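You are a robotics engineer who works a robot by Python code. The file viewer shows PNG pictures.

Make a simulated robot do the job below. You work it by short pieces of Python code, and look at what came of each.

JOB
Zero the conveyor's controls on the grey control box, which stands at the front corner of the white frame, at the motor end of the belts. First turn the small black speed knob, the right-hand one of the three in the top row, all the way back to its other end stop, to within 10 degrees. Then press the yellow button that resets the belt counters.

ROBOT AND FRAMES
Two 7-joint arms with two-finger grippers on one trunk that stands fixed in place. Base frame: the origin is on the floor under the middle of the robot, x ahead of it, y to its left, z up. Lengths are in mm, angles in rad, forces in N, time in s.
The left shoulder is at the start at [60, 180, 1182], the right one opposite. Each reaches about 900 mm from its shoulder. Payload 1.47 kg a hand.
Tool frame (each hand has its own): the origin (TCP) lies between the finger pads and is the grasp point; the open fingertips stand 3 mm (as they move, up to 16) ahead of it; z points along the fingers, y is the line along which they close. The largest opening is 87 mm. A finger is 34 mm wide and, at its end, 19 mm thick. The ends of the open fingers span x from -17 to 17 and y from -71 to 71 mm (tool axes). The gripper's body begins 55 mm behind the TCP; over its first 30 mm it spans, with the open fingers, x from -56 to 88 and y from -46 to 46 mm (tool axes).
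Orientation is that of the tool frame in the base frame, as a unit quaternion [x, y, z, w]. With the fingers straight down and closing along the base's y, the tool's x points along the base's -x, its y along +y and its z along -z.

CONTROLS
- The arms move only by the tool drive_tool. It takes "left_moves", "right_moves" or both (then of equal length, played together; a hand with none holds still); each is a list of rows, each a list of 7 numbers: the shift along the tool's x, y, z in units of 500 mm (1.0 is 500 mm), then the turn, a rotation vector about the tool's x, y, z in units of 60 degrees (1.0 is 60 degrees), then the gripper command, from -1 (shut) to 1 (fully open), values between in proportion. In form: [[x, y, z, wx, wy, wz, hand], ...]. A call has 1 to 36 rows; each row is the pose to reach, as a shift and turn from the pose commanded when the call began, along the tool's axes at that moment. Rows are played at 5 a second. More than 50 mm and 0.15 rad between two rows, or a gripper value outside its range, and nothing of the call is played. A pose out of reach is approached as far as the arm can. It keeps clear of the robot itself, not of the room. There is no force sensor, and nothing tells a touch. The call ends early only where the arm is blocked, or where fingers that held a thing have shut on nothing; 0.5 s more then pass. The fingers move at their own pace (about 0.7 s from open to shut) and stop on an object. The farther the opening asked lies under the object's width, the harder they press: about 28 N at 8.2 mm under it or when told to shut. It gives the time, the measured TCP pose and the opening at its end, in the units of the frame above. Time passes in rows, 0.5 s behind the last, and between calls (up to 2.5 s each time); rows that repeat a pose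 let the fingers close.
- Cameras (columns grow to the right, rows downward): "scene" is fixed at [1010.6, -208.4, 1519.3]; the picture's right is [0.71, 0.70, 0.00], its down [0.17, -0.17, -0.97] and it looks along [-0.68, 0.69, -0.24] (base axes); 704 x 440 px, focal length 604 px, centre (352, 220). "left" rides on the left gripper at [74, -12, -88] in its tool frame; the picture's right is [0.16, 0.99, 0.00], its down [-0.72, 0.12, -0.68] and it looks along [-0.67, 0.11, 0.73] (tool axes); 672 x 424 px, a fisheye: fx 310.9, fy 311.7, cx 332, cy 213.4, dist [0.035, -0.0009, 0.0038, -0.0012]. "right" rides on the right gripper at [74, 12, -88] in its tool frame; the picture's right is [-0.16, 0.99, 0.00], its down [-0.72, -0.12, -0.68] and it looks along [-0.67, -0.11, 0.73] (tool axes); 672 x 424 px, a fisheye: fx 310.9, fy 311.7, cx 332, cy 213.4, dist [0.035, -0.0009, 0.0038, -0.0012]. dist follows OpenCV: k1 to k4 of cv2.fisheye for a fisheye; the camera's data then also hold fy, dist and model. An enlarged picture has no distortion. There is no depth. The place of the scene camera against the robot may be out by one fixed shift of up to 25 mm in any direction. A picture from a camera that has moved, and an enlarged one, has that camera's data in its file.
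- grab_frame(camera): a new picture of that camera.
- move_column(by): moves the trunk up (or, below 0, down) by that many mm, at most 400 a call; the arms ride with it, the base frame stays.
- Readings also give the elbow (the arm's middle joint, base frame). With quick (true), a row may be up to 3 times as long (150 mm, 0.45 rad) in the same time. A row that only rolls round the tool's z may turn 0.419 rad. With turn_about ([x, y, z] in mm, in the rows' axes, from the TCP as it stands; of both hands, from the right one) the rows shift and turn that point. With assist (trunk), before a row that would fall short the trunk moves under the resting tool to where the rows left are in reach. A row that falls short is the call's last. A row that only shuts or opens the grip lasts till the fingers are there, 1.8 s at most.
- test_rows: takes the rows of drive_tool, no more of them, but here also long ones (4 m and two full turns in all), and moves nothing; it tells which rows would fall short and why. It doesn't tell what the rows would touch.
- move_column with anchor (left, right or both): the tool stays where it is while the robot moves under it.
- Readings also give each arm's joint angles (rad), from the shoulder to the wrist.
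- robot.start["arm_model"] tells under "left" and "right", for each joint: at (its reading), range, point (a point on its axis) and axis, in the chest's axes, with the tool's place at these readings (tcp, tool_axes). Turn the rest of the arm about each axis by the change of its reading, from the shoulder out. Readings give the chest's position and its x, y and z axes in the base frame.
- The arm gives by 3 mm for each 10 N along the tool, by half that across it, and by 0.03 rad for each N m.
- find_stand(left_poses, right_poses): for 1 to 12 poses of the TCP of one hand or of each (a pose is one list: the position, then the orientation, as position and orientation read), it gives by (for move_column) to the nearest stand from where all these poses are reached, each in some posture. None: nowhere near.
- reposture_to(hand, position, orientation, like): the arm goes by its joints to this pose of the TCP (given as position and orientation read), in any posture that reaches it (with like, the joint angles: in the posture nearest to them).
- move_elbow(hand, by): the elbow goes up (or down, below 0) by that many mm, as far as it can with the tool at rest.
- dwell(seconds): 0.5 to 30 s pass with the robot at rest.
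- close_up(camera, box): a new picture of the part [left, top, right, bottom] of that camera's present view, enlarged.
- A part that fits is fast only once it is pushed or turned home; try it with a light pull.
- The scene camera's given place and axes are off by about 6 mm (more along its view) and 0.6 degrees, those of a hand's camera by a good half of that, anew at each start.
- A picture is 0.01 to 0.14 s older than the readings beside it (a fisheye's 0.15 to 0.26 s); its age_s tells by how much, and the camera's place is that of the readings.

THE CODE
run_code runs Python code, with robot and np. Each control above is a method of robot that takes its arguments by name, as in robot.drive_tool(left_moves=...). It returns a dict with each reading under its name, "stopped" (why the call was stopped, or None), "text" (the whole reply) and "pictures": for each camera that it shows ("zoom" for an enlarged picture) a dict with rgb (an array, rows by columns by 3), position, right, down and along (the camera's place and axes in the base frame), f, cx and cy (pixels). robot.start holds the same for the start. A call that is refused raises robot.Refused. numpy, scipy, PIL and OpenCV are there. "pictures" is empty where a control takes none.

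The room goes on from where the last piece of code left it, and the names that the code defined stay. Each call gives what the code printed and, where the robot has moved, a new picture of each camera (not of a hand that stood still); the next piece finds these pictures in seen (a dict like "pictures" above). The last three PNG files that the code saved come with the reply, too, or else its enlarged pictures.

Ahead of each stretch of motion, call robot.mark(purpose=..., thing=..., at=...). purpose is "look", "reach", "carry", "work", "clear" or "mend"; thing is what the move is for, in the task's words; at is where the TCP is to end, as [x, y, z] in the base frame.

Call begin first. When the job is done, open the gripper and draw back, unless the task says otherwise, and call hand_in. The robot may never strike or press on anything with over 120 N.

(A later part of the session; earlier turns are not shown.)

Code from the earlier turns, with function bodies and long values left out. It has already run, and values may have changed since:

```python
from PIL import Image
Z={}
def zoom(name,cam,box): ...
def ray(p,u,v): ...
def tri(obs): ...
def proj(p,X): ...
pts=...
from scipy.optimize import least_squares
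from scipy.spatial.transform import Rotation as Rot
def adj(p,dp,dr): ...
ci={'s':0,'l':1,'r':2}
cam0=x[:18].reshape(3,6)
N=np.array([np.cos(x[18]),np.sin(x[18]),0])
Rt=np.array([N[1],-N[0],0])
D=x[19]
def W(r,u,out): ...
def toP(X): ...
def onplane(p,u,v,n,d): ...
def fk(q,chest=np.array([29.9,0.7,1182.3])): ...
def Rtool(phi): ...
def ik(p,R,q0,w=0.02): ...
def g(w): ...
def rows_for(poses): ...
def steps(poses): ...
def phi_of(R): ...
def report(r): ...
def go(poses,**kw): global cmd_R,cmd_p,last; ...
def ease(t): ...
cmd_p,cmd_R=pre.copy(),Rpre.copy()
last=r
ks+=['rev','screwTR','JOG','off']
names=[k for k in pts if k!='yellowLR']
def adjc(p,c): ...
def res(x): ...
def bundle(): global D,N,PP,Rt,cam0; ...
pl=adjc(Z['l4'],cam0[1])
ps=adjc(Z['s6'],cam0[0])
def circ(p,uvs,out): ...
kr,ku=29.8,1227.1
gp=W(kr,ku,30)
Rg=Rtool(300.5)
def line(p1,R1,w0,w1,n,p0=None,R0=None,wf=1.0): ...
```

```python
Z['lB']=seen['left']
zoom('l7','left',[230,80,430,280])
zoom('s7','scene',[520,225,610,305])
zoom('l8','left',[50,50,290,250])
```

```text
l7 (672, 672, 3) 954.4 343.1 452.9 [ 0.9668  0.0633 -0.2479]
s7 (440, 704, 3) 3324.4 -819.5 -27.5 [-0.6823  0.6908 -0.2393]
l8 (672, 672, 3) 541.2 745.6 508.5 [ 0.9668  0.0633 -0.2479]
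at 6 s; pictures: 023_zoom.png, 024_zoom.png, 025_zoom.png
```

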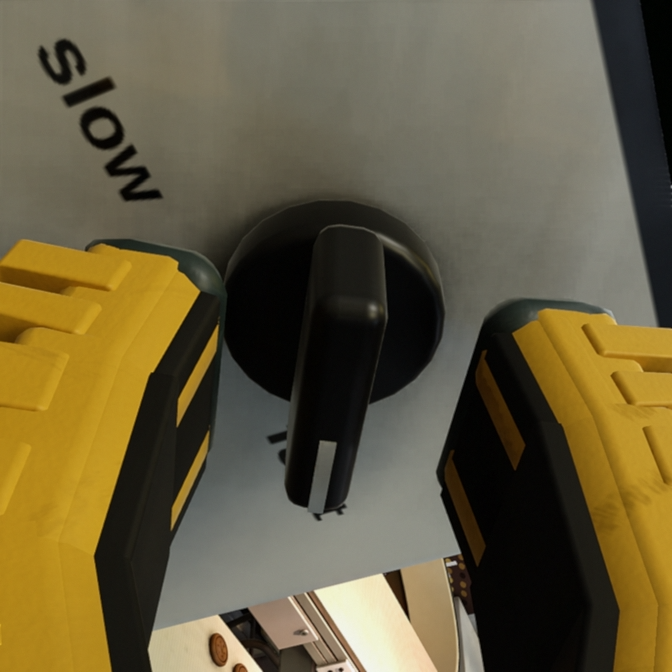

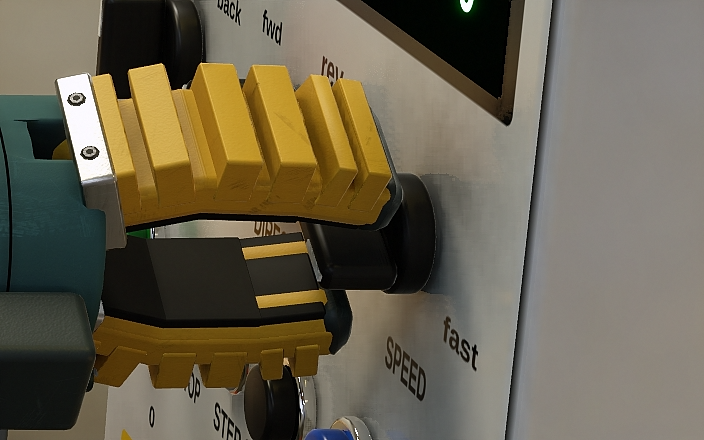

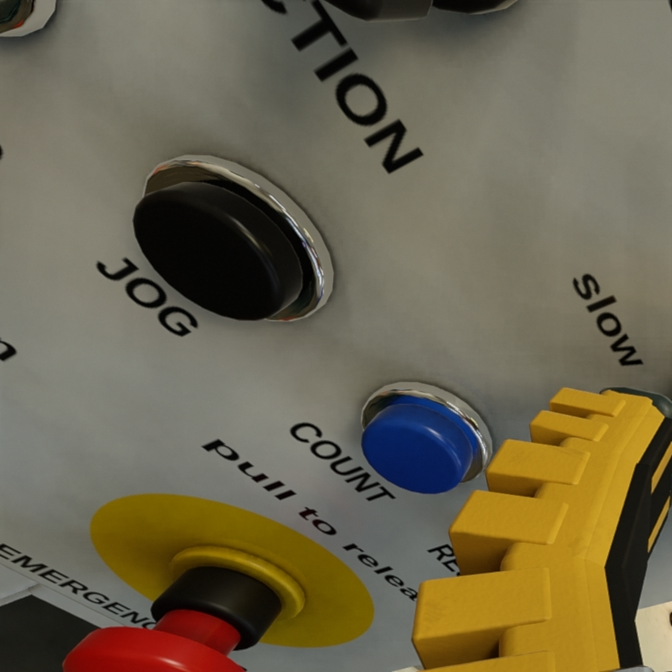

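```python
pts['mark_in'].append(('l7',327,441));pts['mark_out'].append(('l7',316,513))
pts['slow']=[('l4',187,163),('l7',102,125)];pts['w_tip']=[('l4',242,240),('l7',161,195)];ks+=['slow','w_tip']
pts['JOG'].append(('l8',148,299));pts['COUNT'].append(('l8',342,464));pts['blue'].append(('l8',411,456))
pts['padA']=[('s7',245,253),('l7',178,413)];pts['padB']=[('s7',257,302),('l7',172,518)]
names=[k for k in pts if k!='yellowLR'];bundle()
pl=adjc(Z['l7'],cam0[1]);tp=np.array(last['left_position']);tR=Rot.from_quat(last['left_orientation']).as_matrix()
print('tcp',toP(tp))
for k in('padA','padB','mark_in','mark_out'):print(k,(tR.T@(PP[k]-tp)).round(1))
zz=(tR.T@(PP['padA']-tp))[2]
for uv in[(178,413),(172,518),(520,456),(481,556)]:print((tR.T@(onplane(pl,*uv,tR[:,2],tp@tR[:,2]+zz)-tp)).round(1))
c1=circ(pl,[(229,265),(245,237),(280,209),(324,199),(368,206),(410,231),(436,266)],1);print(c1)
c2=circ(pl,[(225,335),(238,364),(260,386),(286,400),(376,401),(407,385),(432,358),(444,320)],8.5);print(c2)
print('knob in tool',tR.T@(W(c1[0][0],c1[0][1],1)-tp),tR.T@(W(c2[0][0],c2[0][1],8.5)-tp))
print('cmd',toP(cmd_p),phi_of(cmd_R))
```

```text
28.75189493063649 [[ 7.2162 15.7929  1.1271 -0.0042 -0.0079 -0.0092]
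 [ 1.108  -0.5595 -2.3051  0.0054  0.0004 -0.0051]
 [-0.6046  0.2531  1.6316 -0.0007 -0.0038  0.0012]] 45.023095711243826 899.106595210069
yellow [ 668.6  587.3 1148.6] [  57.8 1148.6   11.1] [1.9 0.6 1.4]
blue [ 632.5  623.  1148.6] [   7.1 1148.6   11.3] [1.9 0.7 1.5]
estop [ 628.9  585.2 1041.8] [  31.3 1041.8   40.6] [1.9 0.8 1.7]
green [ 488.6  766.9 1147.8] [-196.4 1147.8   11.3] [1.9 1.4 1.9]
red [ 524.6  731.  1148.2] [-145.6 1148.2   11.2] [1.9 1.2 1.8]
screwBL [473.4 797.  979.5] [-228.5  979.5    0.7] [1.9 1.6 2.6]
screwBR [700.2 571.5 979.4] [ 91.4 979.4  -0.1] [2.4 0.9 2.3]
screwTL [ 473.2  797.7 1359.1] [-229.1 1359.1    0.4] [1.9 1.9 1.6]
sq [ 538.4  733.  1042.2] [-137.2 1042.2    0. ] [1.9 1.  2. ]
o [ 507.3  764.  1089.8] [-181.2 1089.8    0.1] [1.9 1.3 2. ]
on [ 598.8  672.7 1070.1] [ -51.9 1070.1   -0. ] [1.9 0.8 1.8]
fwd [ 567.1  704.2 1248.1] [ -96.6 1248.1    0.1] [1.8 1.  1.5]
back [ 538.1  733.3 1243.5] [-137.7 1243.5    0. ] [1.9 1.1 1.5]
both [ 513.9  757.6 1253.5] [-172.  1253.5   -0. ] [1.9 1.3 1.6]
front [ 490.1  781.4 1243.2] [-205.6 1243.2   -0.1] [1.9 1.4 1.7]
RESET [ 676.2  595.4 1116.6] [  57.5 1116.6   -0. ] [1.9 0.6 1.5]
COUNT [ 640.5  631.1 1116.7] [   7.  1116.7   -0.1] [1.9 0.7 1.6]
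fast [ 682.8  588.7 1208.1] [  66.9 1208.1    0. ] [2.  0.9 1.4]
SPEED [ 658.2  613.3 1188.5] [  32.1 1188.5   -0. ] [1.9 0.7 1.4]
rev [ 605.   666.7 1249. ] [ -43.2 1249.    -0.1] [1.9 1.  1.4]
screwTR [ 699.   570.5 1361. ] [  91.2 1361.     1.5] [2.  1.2 1.2]
JOG [ 604.8  666.5 1116.4] [ -43.3 1116.4    0.1] [1.9 0.9 1.7]
off [ 564.9  706.6 1070.5] [ -99.9 1070.5   -0. ] [1.9 0.9 1.9]
mark_in [ 639.2  589.9 1225.2] [  35.3 1225.2   30. ] [1.9 0.7 1.3]
mark_out [ 647.1  581.6 1218.7] [  46.7 1218.7   30.3] [1.9 0.7 1.3]
slow [ 634.5  637.  1207.9] [  -1.4 1207.9   -0. ] [1.9 0.8 1.4]
w_tip [ 642.7  628.9 1210.3] [  10.1 1210.3   -0. ] [1.9 0.8 1.4]
padA [ 618.9  595.9 1215.1] [  16.6 1215.1   40.1] [1.9 0.8 1.4]
padB [ 628.8  585.5 1206.6] [  31.  1206.6   40.5] [1.9 0.7 1.4]
tcp [  31.88743529 1227.6          29.66088013]
padA [  6.8 -18.4 -10.6]
padB [ -9.9 -18.6 -10.9]
mark_in [-4.1 -0.4 -0.3]
mark_out [-17.3  -0.2  -0.6]
[  6.5 -18.6 -10.6]
[-10.2 -18.6 -10.6]
[  6.4  19.9 -10.6]
[-10.9  19.9 -10.6]
(array([  33. , 1226. ,   15.7]), array([-0.1, -0.1,  0.2,  0.1, -0.1, -0.2,  0.2]))
(array([  32.7, 1226.4,   15.5]), array([-0.1,  0. ,  0.1,  0.1, -0.1, -0. , -0. ,  0.1]))
knob in tool [-1.60955705 -0.91557745 28.66731404] [-1.19017915 -0.6965932  21.1655697 ]
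cmd [  32.87110243 1227.1          29.9566579 ] 300.50015639628475
at 6 s; pictures: none, as the robot has not moved
```

```python
gp=W(32.4,1226.3,29.3);Rg=Rtool(300.2)
robot.mark(purpose='reach',thing='speed knob',at=gp.tolist())
r=go([(gp,Rg,30),(gp,Rg,1.5)])
def roll_rows(deg,n,w): return [[0,0,0,0,0,float(deg*ease(i/n)/60),g(w)] for i in range(1,n+1)]
print(robot.test_rows(left_moves=roll_rows(-245,24,1.5))['text'])
zoom('l9','left',[230,80,430,280])
zoom('s8','scene',[500,170,620,305])
```

```text
stopped None t 7.1 panel [  33.1 1225.    31.4] phi 300.1 z.r,z.u -0.0019 0.0001 grip 2.6 q [0.346, 0.511, -0.213, 1.689, 0.318, -0.873, -2.506] elbow [253.8, 354.8, 1437.9] chest [29.5, 0.4, 1182.2]
every row is in reach
l9 (672, 672, 3) 954.4 343.1 452.9 [ 0.9674  0.0716 -0.243 ]
s8 (440, 704, 3) 1970.0 -325.9 163.0 [-0.6823  0.6908 -0.2393]
at 7 s; pictures: scene, left, 028_zoom.png, 029_zoom.png
```

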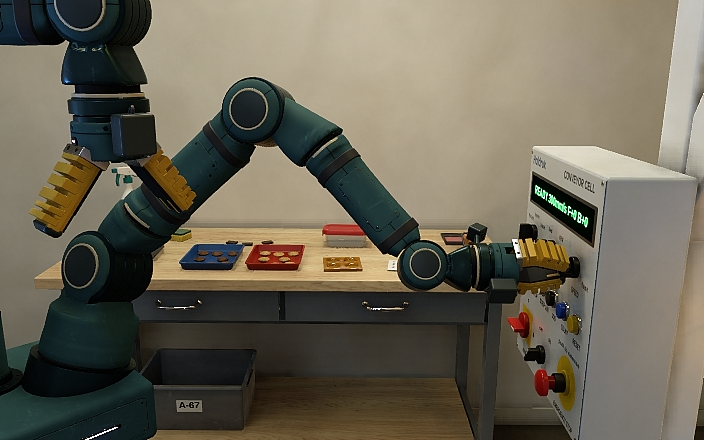

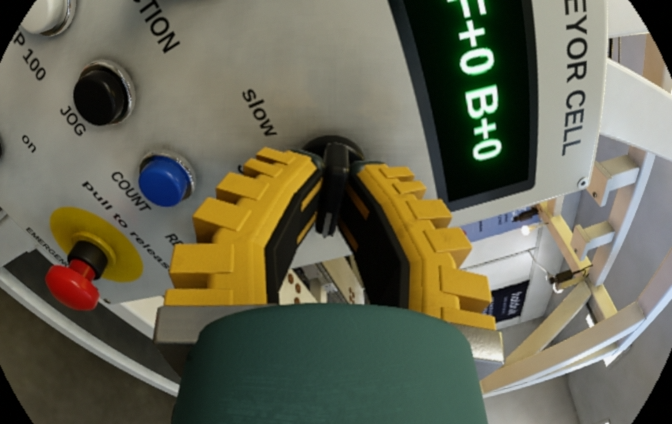

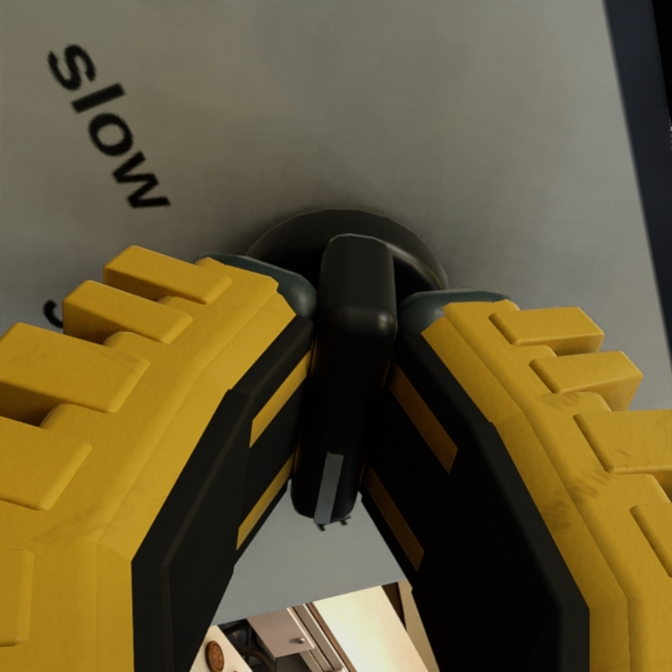

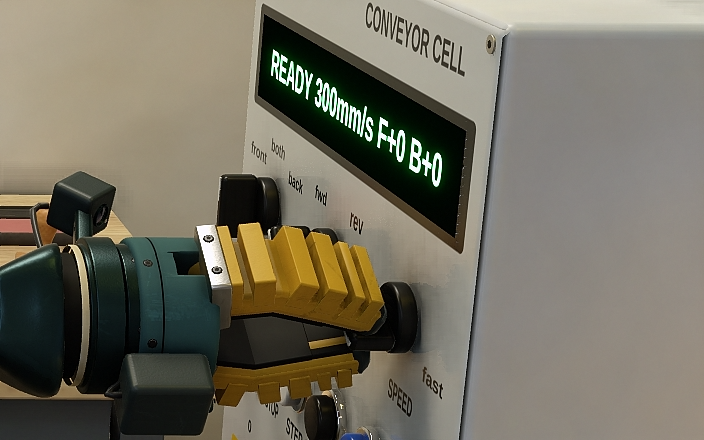

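```python
def roll(deg,n,w):
    global cmd_R,last
    r=robot.drive_tool(left_moves=roll_rows(deg,n,w));last=r
    if r['stopped'] is None:cmd_R=cmd_R@Rot.from_rotvec([0,0,np.radians(deg)]).as_matrix()
    else:print(r['text'])
    report(r);return r
robot.mark(purpose='work',thing='speed knob',at=gp.tolist())
r=roll(-225,22,1.5)
zoom('l10','left',[230,80,430,280])
zoom('s9','scene',[500,170,620,305])
```

```text
stopped None t 11.9 panel [  31.6 1224.9   31.9] phi 75.1 z.r,z.u 0.001 -0.0026 grip 3.0 q [1.147, 0.688, 0.927, 1.688, 0.25, -1.012, 0.815] elbow [191.7, 470.7, 1360.0] chest [29.4, 0.4, 1182.5]
l10 (672, 672, 3) 954.4 343.1 452.9 [ 0.0791  0.9572 -0.2781]
s9 (440, 704, 3) 1970.0 -325.9 163.0 [-0.6823  0.6908 -0.2393]
at 12 s; pictures: scene, left, 032_zoom.png, 033_zoom.png
```

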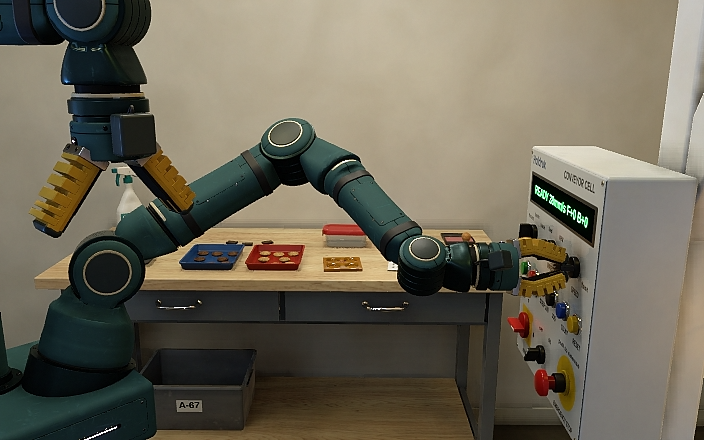

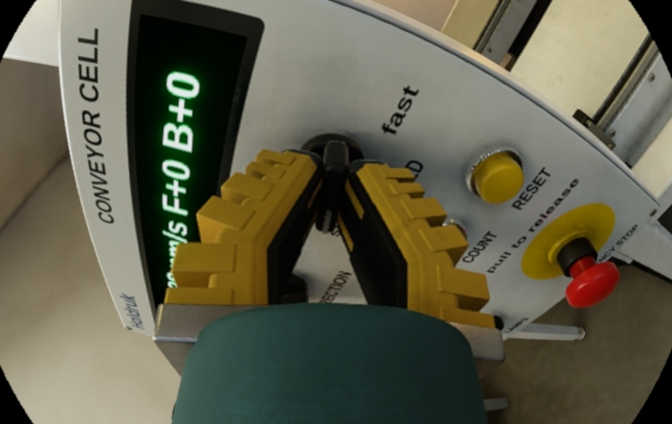

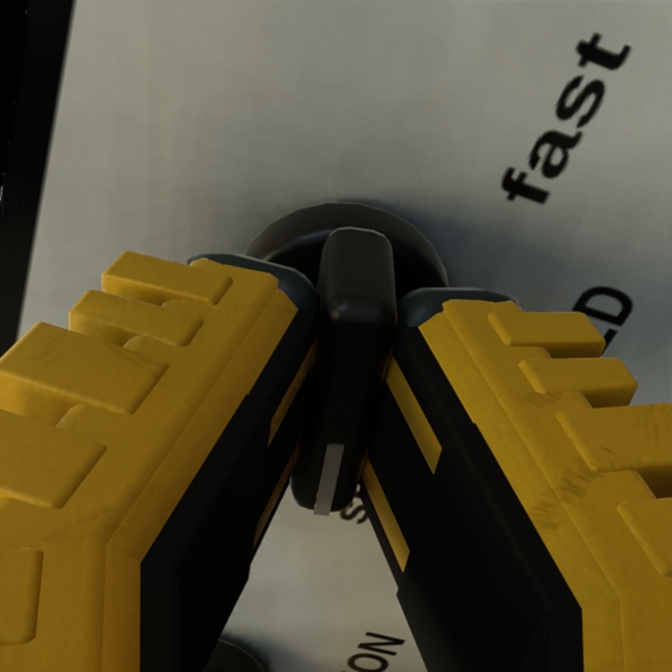

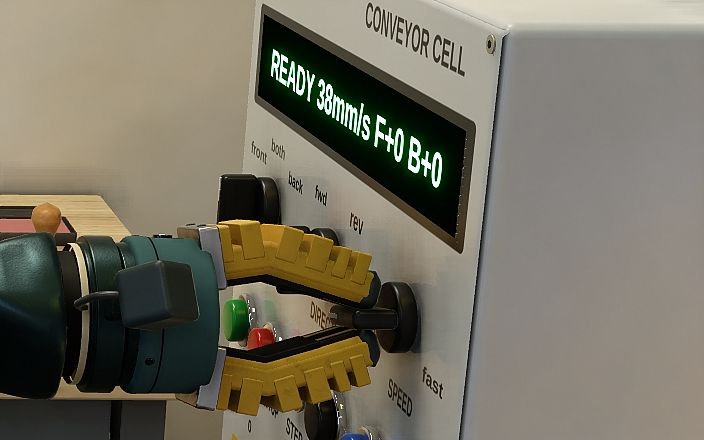

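```python
robot.mark(purpose='work',thing='speed knob',at=gp.tolist())
r=roll(-18.5,5,1.5)
Z['lC']=r['pictures'].get('left')
zoom('l11','left',[230,80,430,280])
zoom('s10','scene',[500,170,620,305])
zoom('l12','left',[400,130,600,330])
```

```text
stopped None t 13.2 panel [  31.7 1224.8   31.9] phi 57.6 z.r,z.u 0.0019 0.0021 grip 4.0 q [1.201, 0.742, 1.026, 1.689, 0.225, -1.03, 1.047] elbow [185.7, 487.0, 1342.1] chest [29.6, 0.4, 1182.4]
l11 (672, 672, 3) 954.4 343.1 452.9 [ 0.1612  0.8794 -0.448 ]
s10 (440, 704, 3) 1970.0 -325.9 163.0 [-0.6823  0.6908 -0.2393]
l12 (672, 672, 3) 697.6 -155.1 281.2 [ 0.1612  0.8794 -0.448 ]
at 13 s; pictures: scene, left, 036_zoom.png, 037_zoom.png, 038_zoom.png
```

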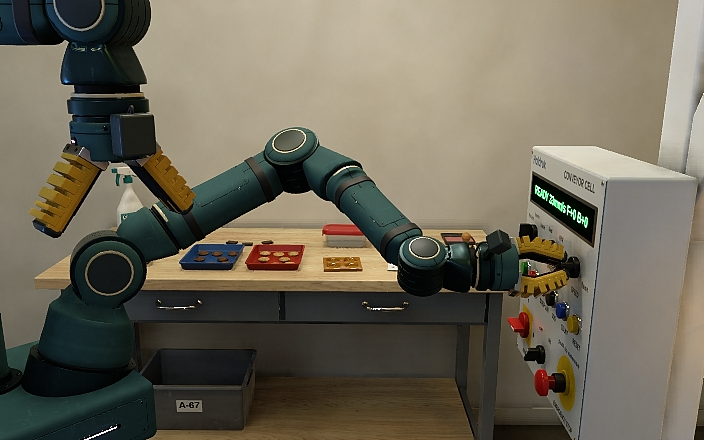

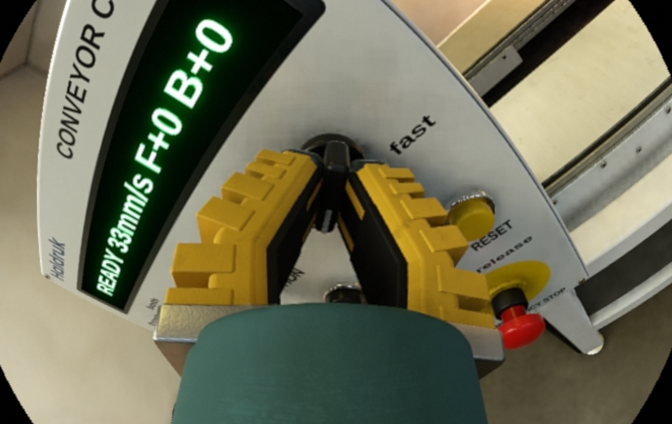

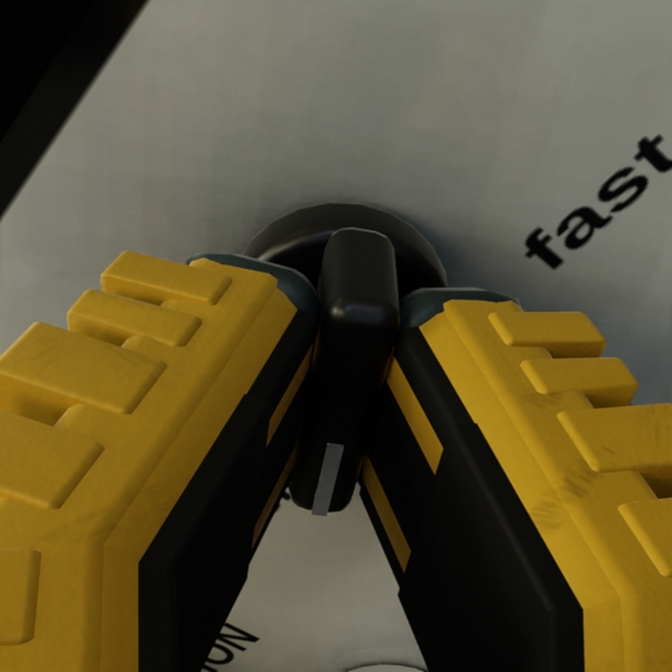

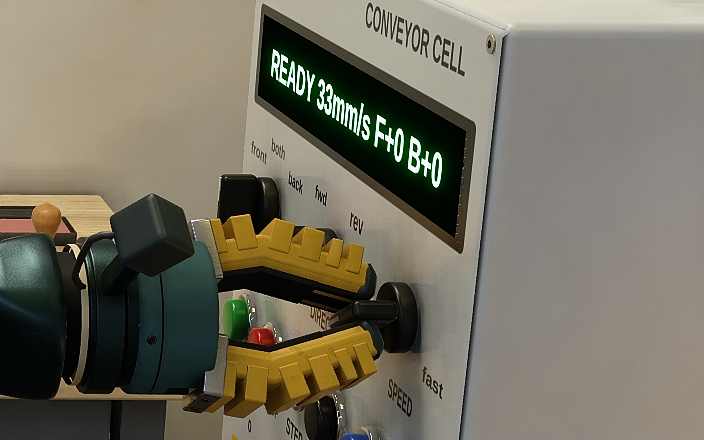

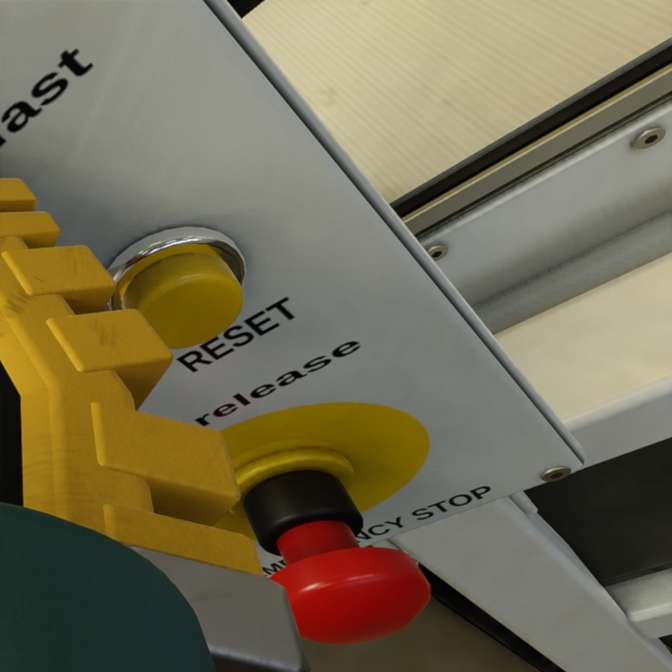

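```python
r=robot.dwell(seconds=1.0);report(r)
zoom('s11','scene',[500,170,620,305])
for nm,a,b in(('l7',(327,441),(316,513)),('l9',(335,454),(322,523)),('l10',(336,444),(322,514)),('l11',(335,444),(319,514))):
    p=adjc(Z[nm],cam0[1]);A=toP(onplane(p,*a,N,D-30.2));B=toP(onplane(p,*b,N,D-30.2));print(nm,A.round(1),B.round(1),np.degrees(np.arctan2(B[0]-A[0],B[1]-A[1])).round(1))
```

```text
stopped None t 14.2 panel [  31.7 1224.8   32. ] phi 57.6 z.r,z.u 0.0019 0.0021 grip 4.0 q [1.203, 0.742, 1.028, 1.689, 0.225, -1.03, 1.049] elbow [185.7, 487.0, 1342.1] chest [29.6, 0.3, 1182.5]
s11 (440, 704, 3) 1970.0 -325.9 163.0 [-0.6823  0.6908 -0.2393]
l7 [  34.8 1224.9   30.2] [  46.4 1218.7   30.2] 118.3
l9 [  38.4 1223.    30.2] [  49.9 1216.7   30.2] 118.9
l10 [  28.3 1222.9   30.2] [  15.7 1219.4   30.2] -105.4
l11 [  27.6 1220.8   30.2] [  16.4 1213.8   30.2] -121.6
at 14 s; pictures: scene, 041_zoom.png
```

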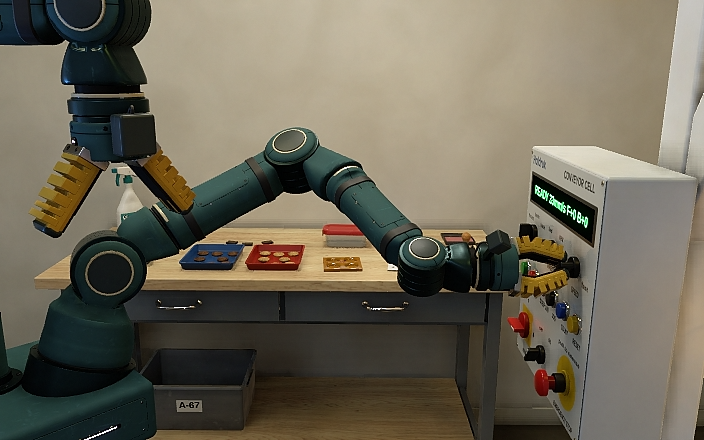

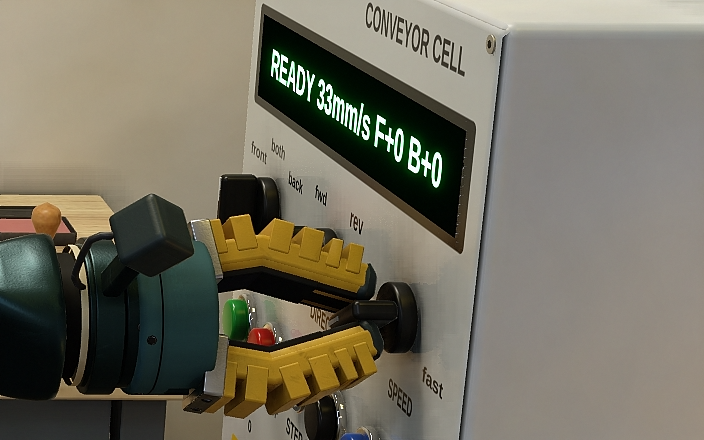

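```python
robot.mark(purpose='clear',thing='speed knob',at=cmd_p.tolist())
Rk=cmd_R.copy()
r=go([(cmd_p.copy(),Rk,24)])
assert r['stopped'] is None and r['left_grip_width']>18
yr,yu=57.5,1147.5
wp=[(32.4,1226.2,37,24),(32.5,1225.8,48,24),(33.5,1222,57,24),(37,1211,61,0),(42,1196,61,0),(48,1178,58,0),(53,1162,53,0),(56.2,1152,46,0),(57.4,1148.2,40,0),(yr,yu,37,0)]
robot.mark(purpose='reach',thing='yellow reset button',at=W(yr,yu,37).tolist())
r=go([(W(a,b,c),Rk,w) for a,b,c,w in wp])
zoom('l13','left',[230,60,430,260])
zoom('s12','scene',[520,245,620,355])
```

```text
stopped None t 15.1 panel [  31.1 1226.7   29.2] phi 56.7 z.r,z.u -0.0021 0.0011 grip 25.8 q [1.199, 0.747, 1.031, 1.679, 0.23, -1.03, 1.056] elbow [183.2, 485.8, 1339.9] chest [29.8, 0.5, 1182.5]
stopped None t 17.4 panel [  58.5 1145.4   36.9] phi 56.7 z.r,z.u -0.0021 0.0011 grip 0.1 q [1.136, 0.906, 0.958, 1.688, 0.098, -1.159, 1.101] elbow [215.5, 493.4, 1286.6] chest [29.9, 0.7, 1182.0]
l13 (672, 672, 3) 935.4 342.9 520.6 [ 0.1635  0.8736 -0.4585]
s12 (440, 704, 3) 2417.8 -520.0 -100.0 [-0.6823  0.6908 -0.2393]
at 17 s; pictures: scene, left, 045_zoom.png, 046_zoom.png
```

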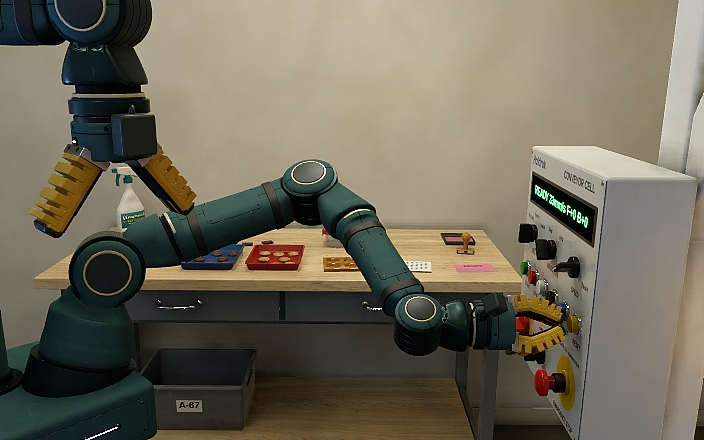

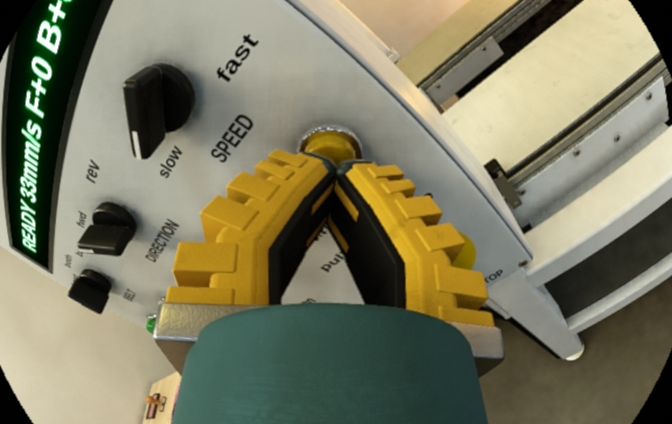

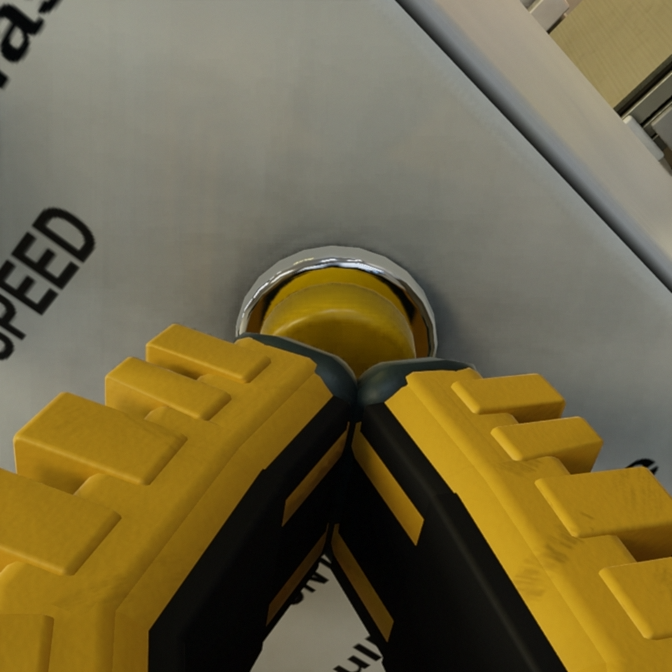

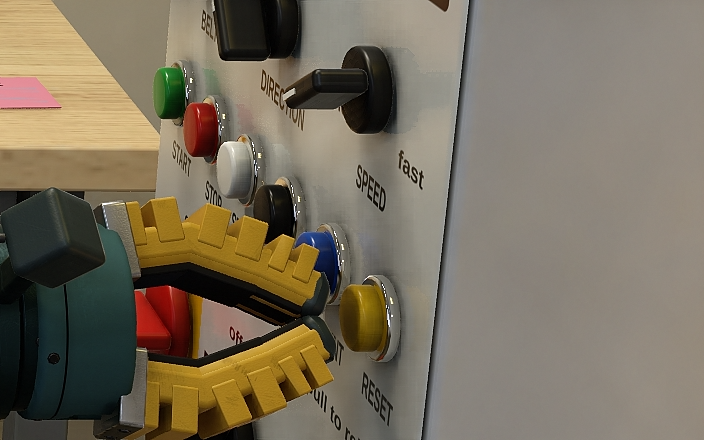

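```python
pl=adjc(Z['l13'],cam0[1])
print('bezel',circ(pl,[(238,312),(259,274),(296,251),(338,246),(380,255),(416,280),(436,321)],0.5))
zoom('l14','left',[110,50,230,190])
zoom('s13','scene',[545,305,595,345])
```

```text
bezel (array([  59.4, 1146.6,   15.5]), array([-0.1,  0.1,  0.1, -0.1, -0.1,  0. ,  0. ]))
l14 (672, 672, 3) 1095.5 1037.5 757.0 [ 0.1635  0.8736 -0.4585]
s13 (440, 704, 3) 6648.9 -2046.0 -935.0 [-0.6823  0.6908 -0.2393]
at 17 s; pictures: 048_zoom.png, 049_zoom.png
```

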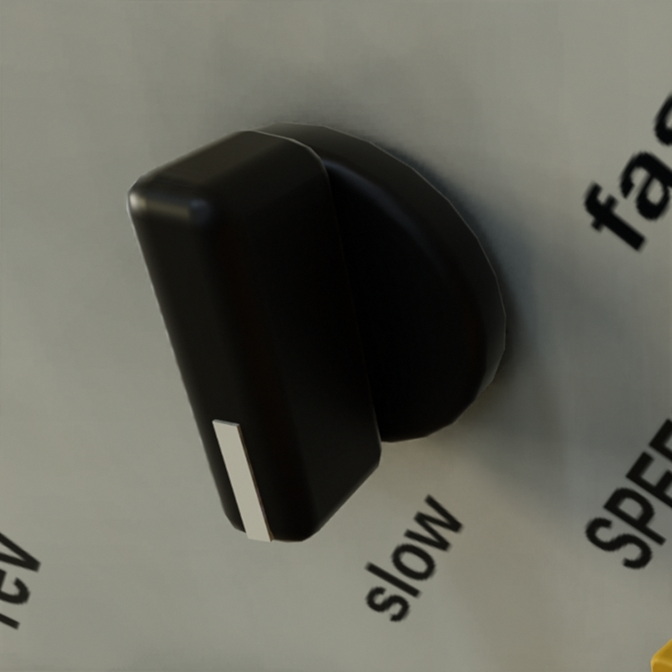

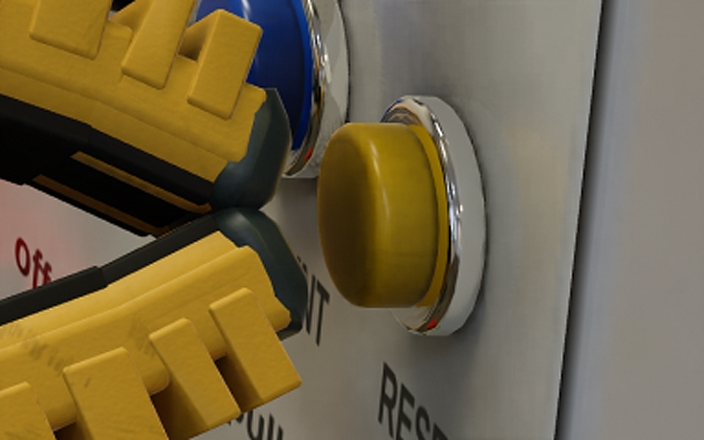

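```python
p=adjc(Z['l14'],cam0[1]);A=toP(onplane(p,225,421,N,D-30.2));B=toP(onplane(p,258,540,N,D-30.2));ang=np.degrees(np.arctan2(B[0]-A[0],B[1]-A[1]));print('knob angle',ang)
assert abs(ang+120)<4
yr,yu=57.6,1148.3
robot.mark(purpose='work',thing='yellow reset button',at=W(yr,yu,19).tolist())
r=go([(W(yr,yu,o),Rk,0) for o in (32,27,23.5,21,19)])
zoom('s14','scene',[545,305,595,345])
zoom('l15','left',[230,60,430,260])
zoom('s15','scene',[500,170,620,355])
```

```text
knob angle -119.24323935243947
stopped None t 18.7 panel [  58.4 1148.2   22.1] phi 56.5 z.r,z.u 0.0006 -0.0016 grip 0.1 q [1.119, 0.922, 0.951, 1.625, 0.099, -1.112, 1.093] elbow [219.9, 492.8, 1282.2] chest [29.5, 0.2, 1181.9]
s14 (440, 704, 3) 6648.9 -2046.0 -935.0 [-0.6823  0.6908 -0.2393]
l15 (672, 672, 3) 935.4 342.9 520.6 [ 0.1635  0.8718 -0.4619]
s15 (440, 704, 3) 1437.6 -133.2 118.9 [-0.6823  0.6908 -0.2393]
at 19 s; pictures: scene, left, 051_zoom.png, 052_zoom.png, 053_zoom.png
```

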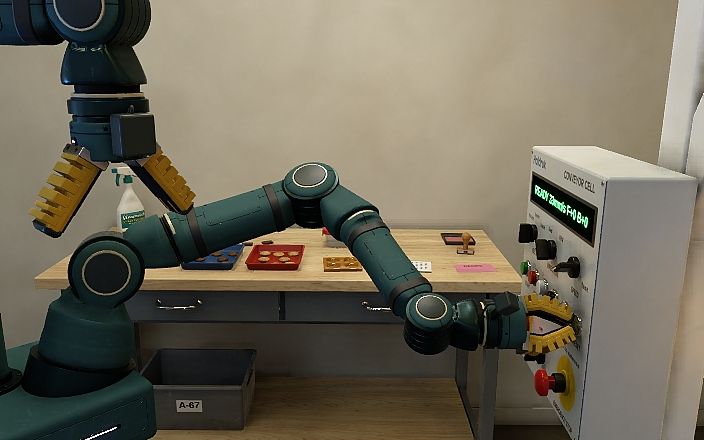

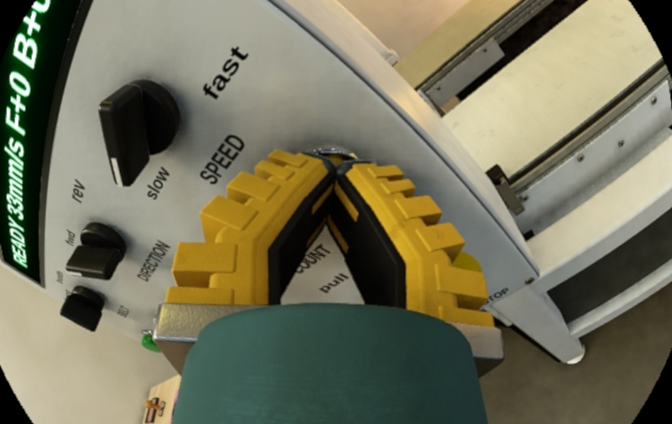

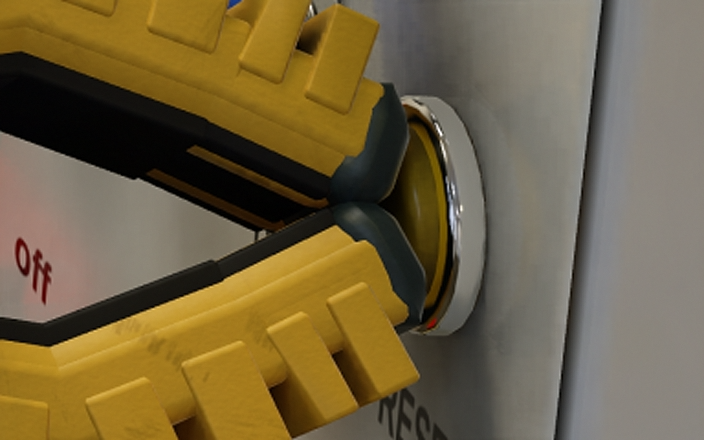

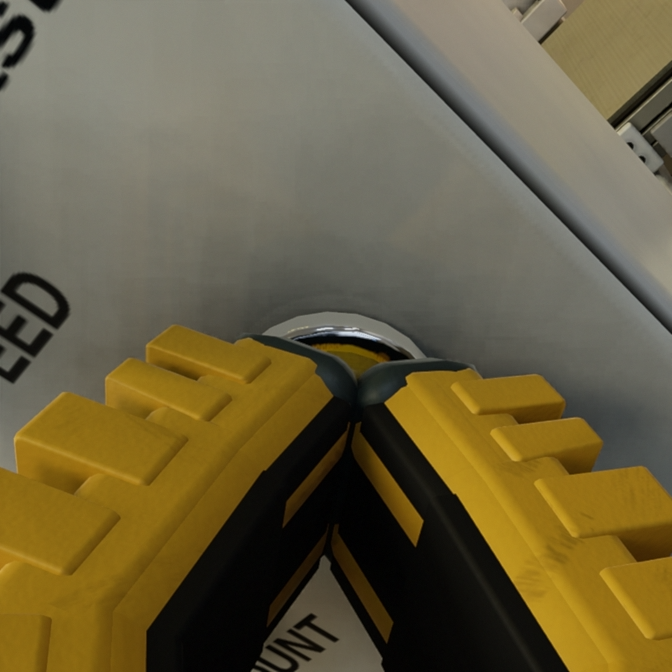

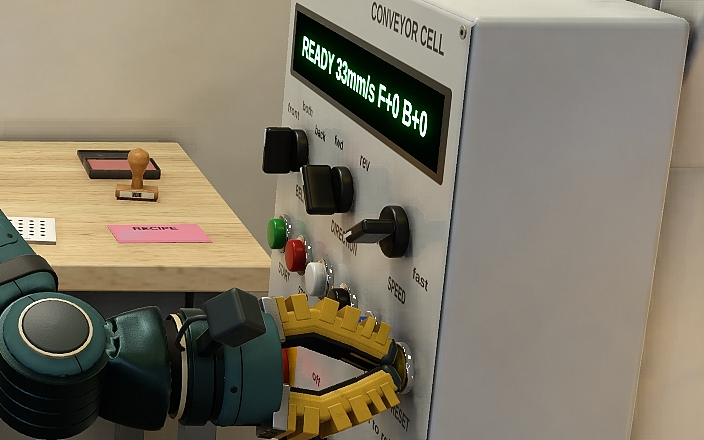

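```python
robot.mark(purpose='work',thing='yellow reset button',at=W(yr,yu,16.5).tolist())
r=go([(W(yr,yu,16.5),Rk,0)])
zoom('s16','scene',[545,305,595,345])
im=np.concatenate([Z[k]['rgb'][80:350,300:500] for k in('s13','s14','s16')],1)
Image.fromarray(im).resize((1200,540),Image.LANCZOS).save('cmp.png')
```

```text
stopped None t 19.1 panel [  58.4 1148.2   22. ] phi 56.5 z.r,z.u 0.0006 -0.0016 grip 0.1 q [1.119, 0.922, 0.951, 1.623, 0.099, -1.11, 1.093] elbow [219.9, 492.8, 1282.2] chest [29.9, -0.3, 1182.4]
s16 (440, 704, 3) 6648.9 -2046.0 -935.0 [-0.6823  0.6908 -0.2393]
at 19 s; pictures: scene, cmp.png
```

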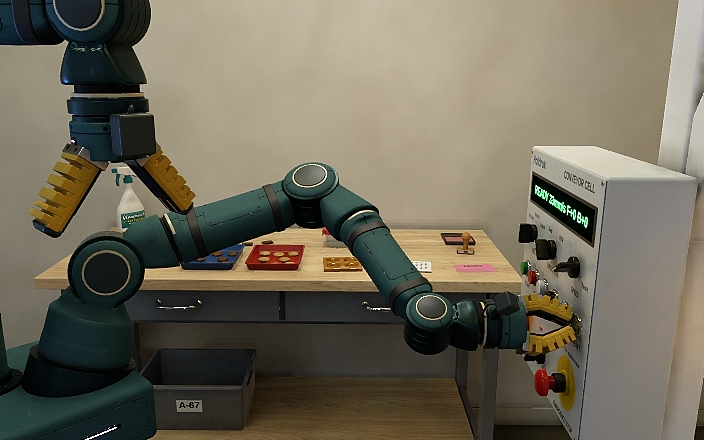

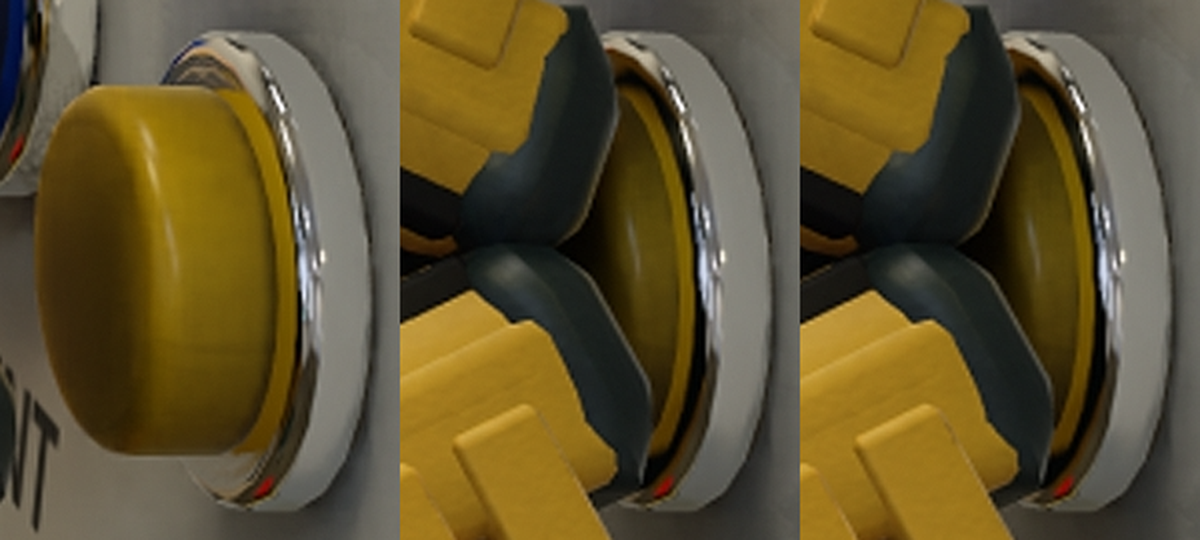

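```python
end=W(yr,yu,150)
robot.mark(purpose='clear',thing='yellow reset button',at=end.tolist())
poses=[(W(yr,yu,o),Rk,w) for o,w in((26,0),(42,0),(62,0),(84,30),(106,60),(126,87),(141,87),(150,87))]
t=robot.test_rows(left_moves=rows_for(poses))['text'];print(t)
assert 'every row' in t
r=go(poses)
zoom('s17','scene',[490,160,630,420])
zoom('l16','left',[120,20,480,260])
```

```text
every row is in reach
stopped None t 21.2 panel [  55.7 1149.3  150.4] phi 57.0 z.r,z.u -0.0025 -0.0013 grip 87.3 q [1.232, 0.789, 1.019, 2.103, 0.141, -1.443, 1.152] elbow [180.2, 495.2, 1324.9] chest [30.4, -0.5, 1180.8]
s17 (440, 704, 3) 1022.9 108.3 101.5 [-0.6823  0.6908 -0.2393]
l16 (672, 672, 3) 445.0 411.2 483.9 [ 0.1574  0.8754 -0.4571]
at 21 s; pictures: scene, left, 060_zoom.png, 061_zoom.png
```

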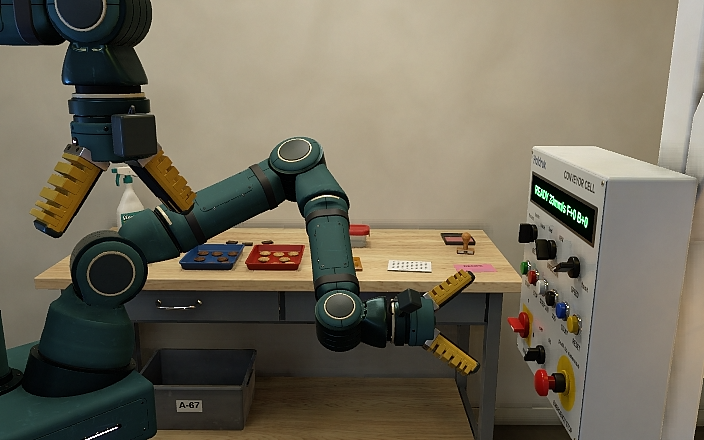

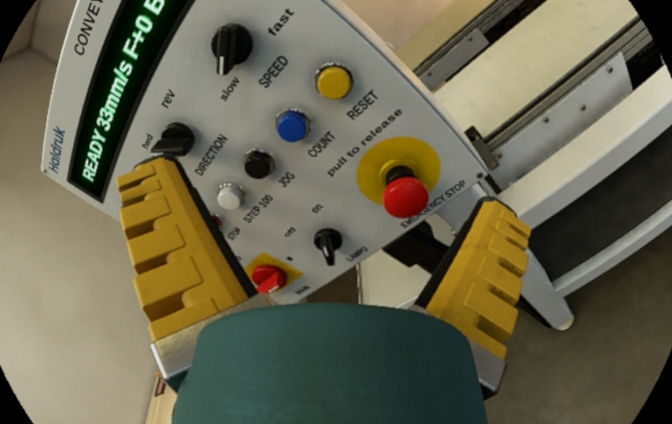

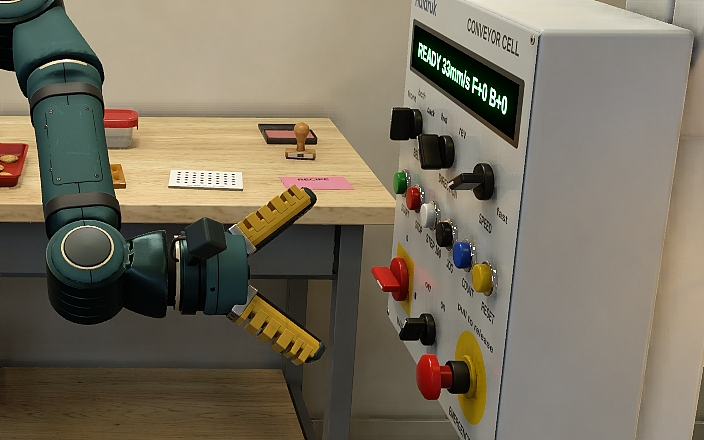

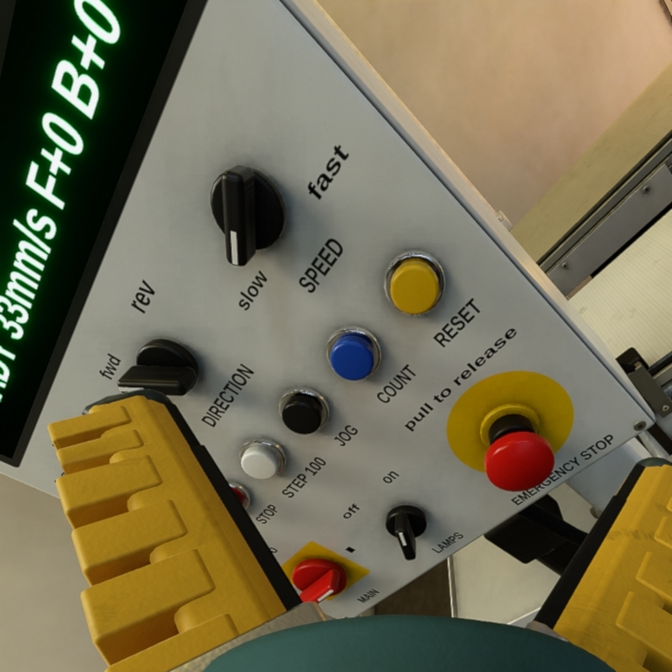

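Request:
hand_in()

```text
Handed in.
```

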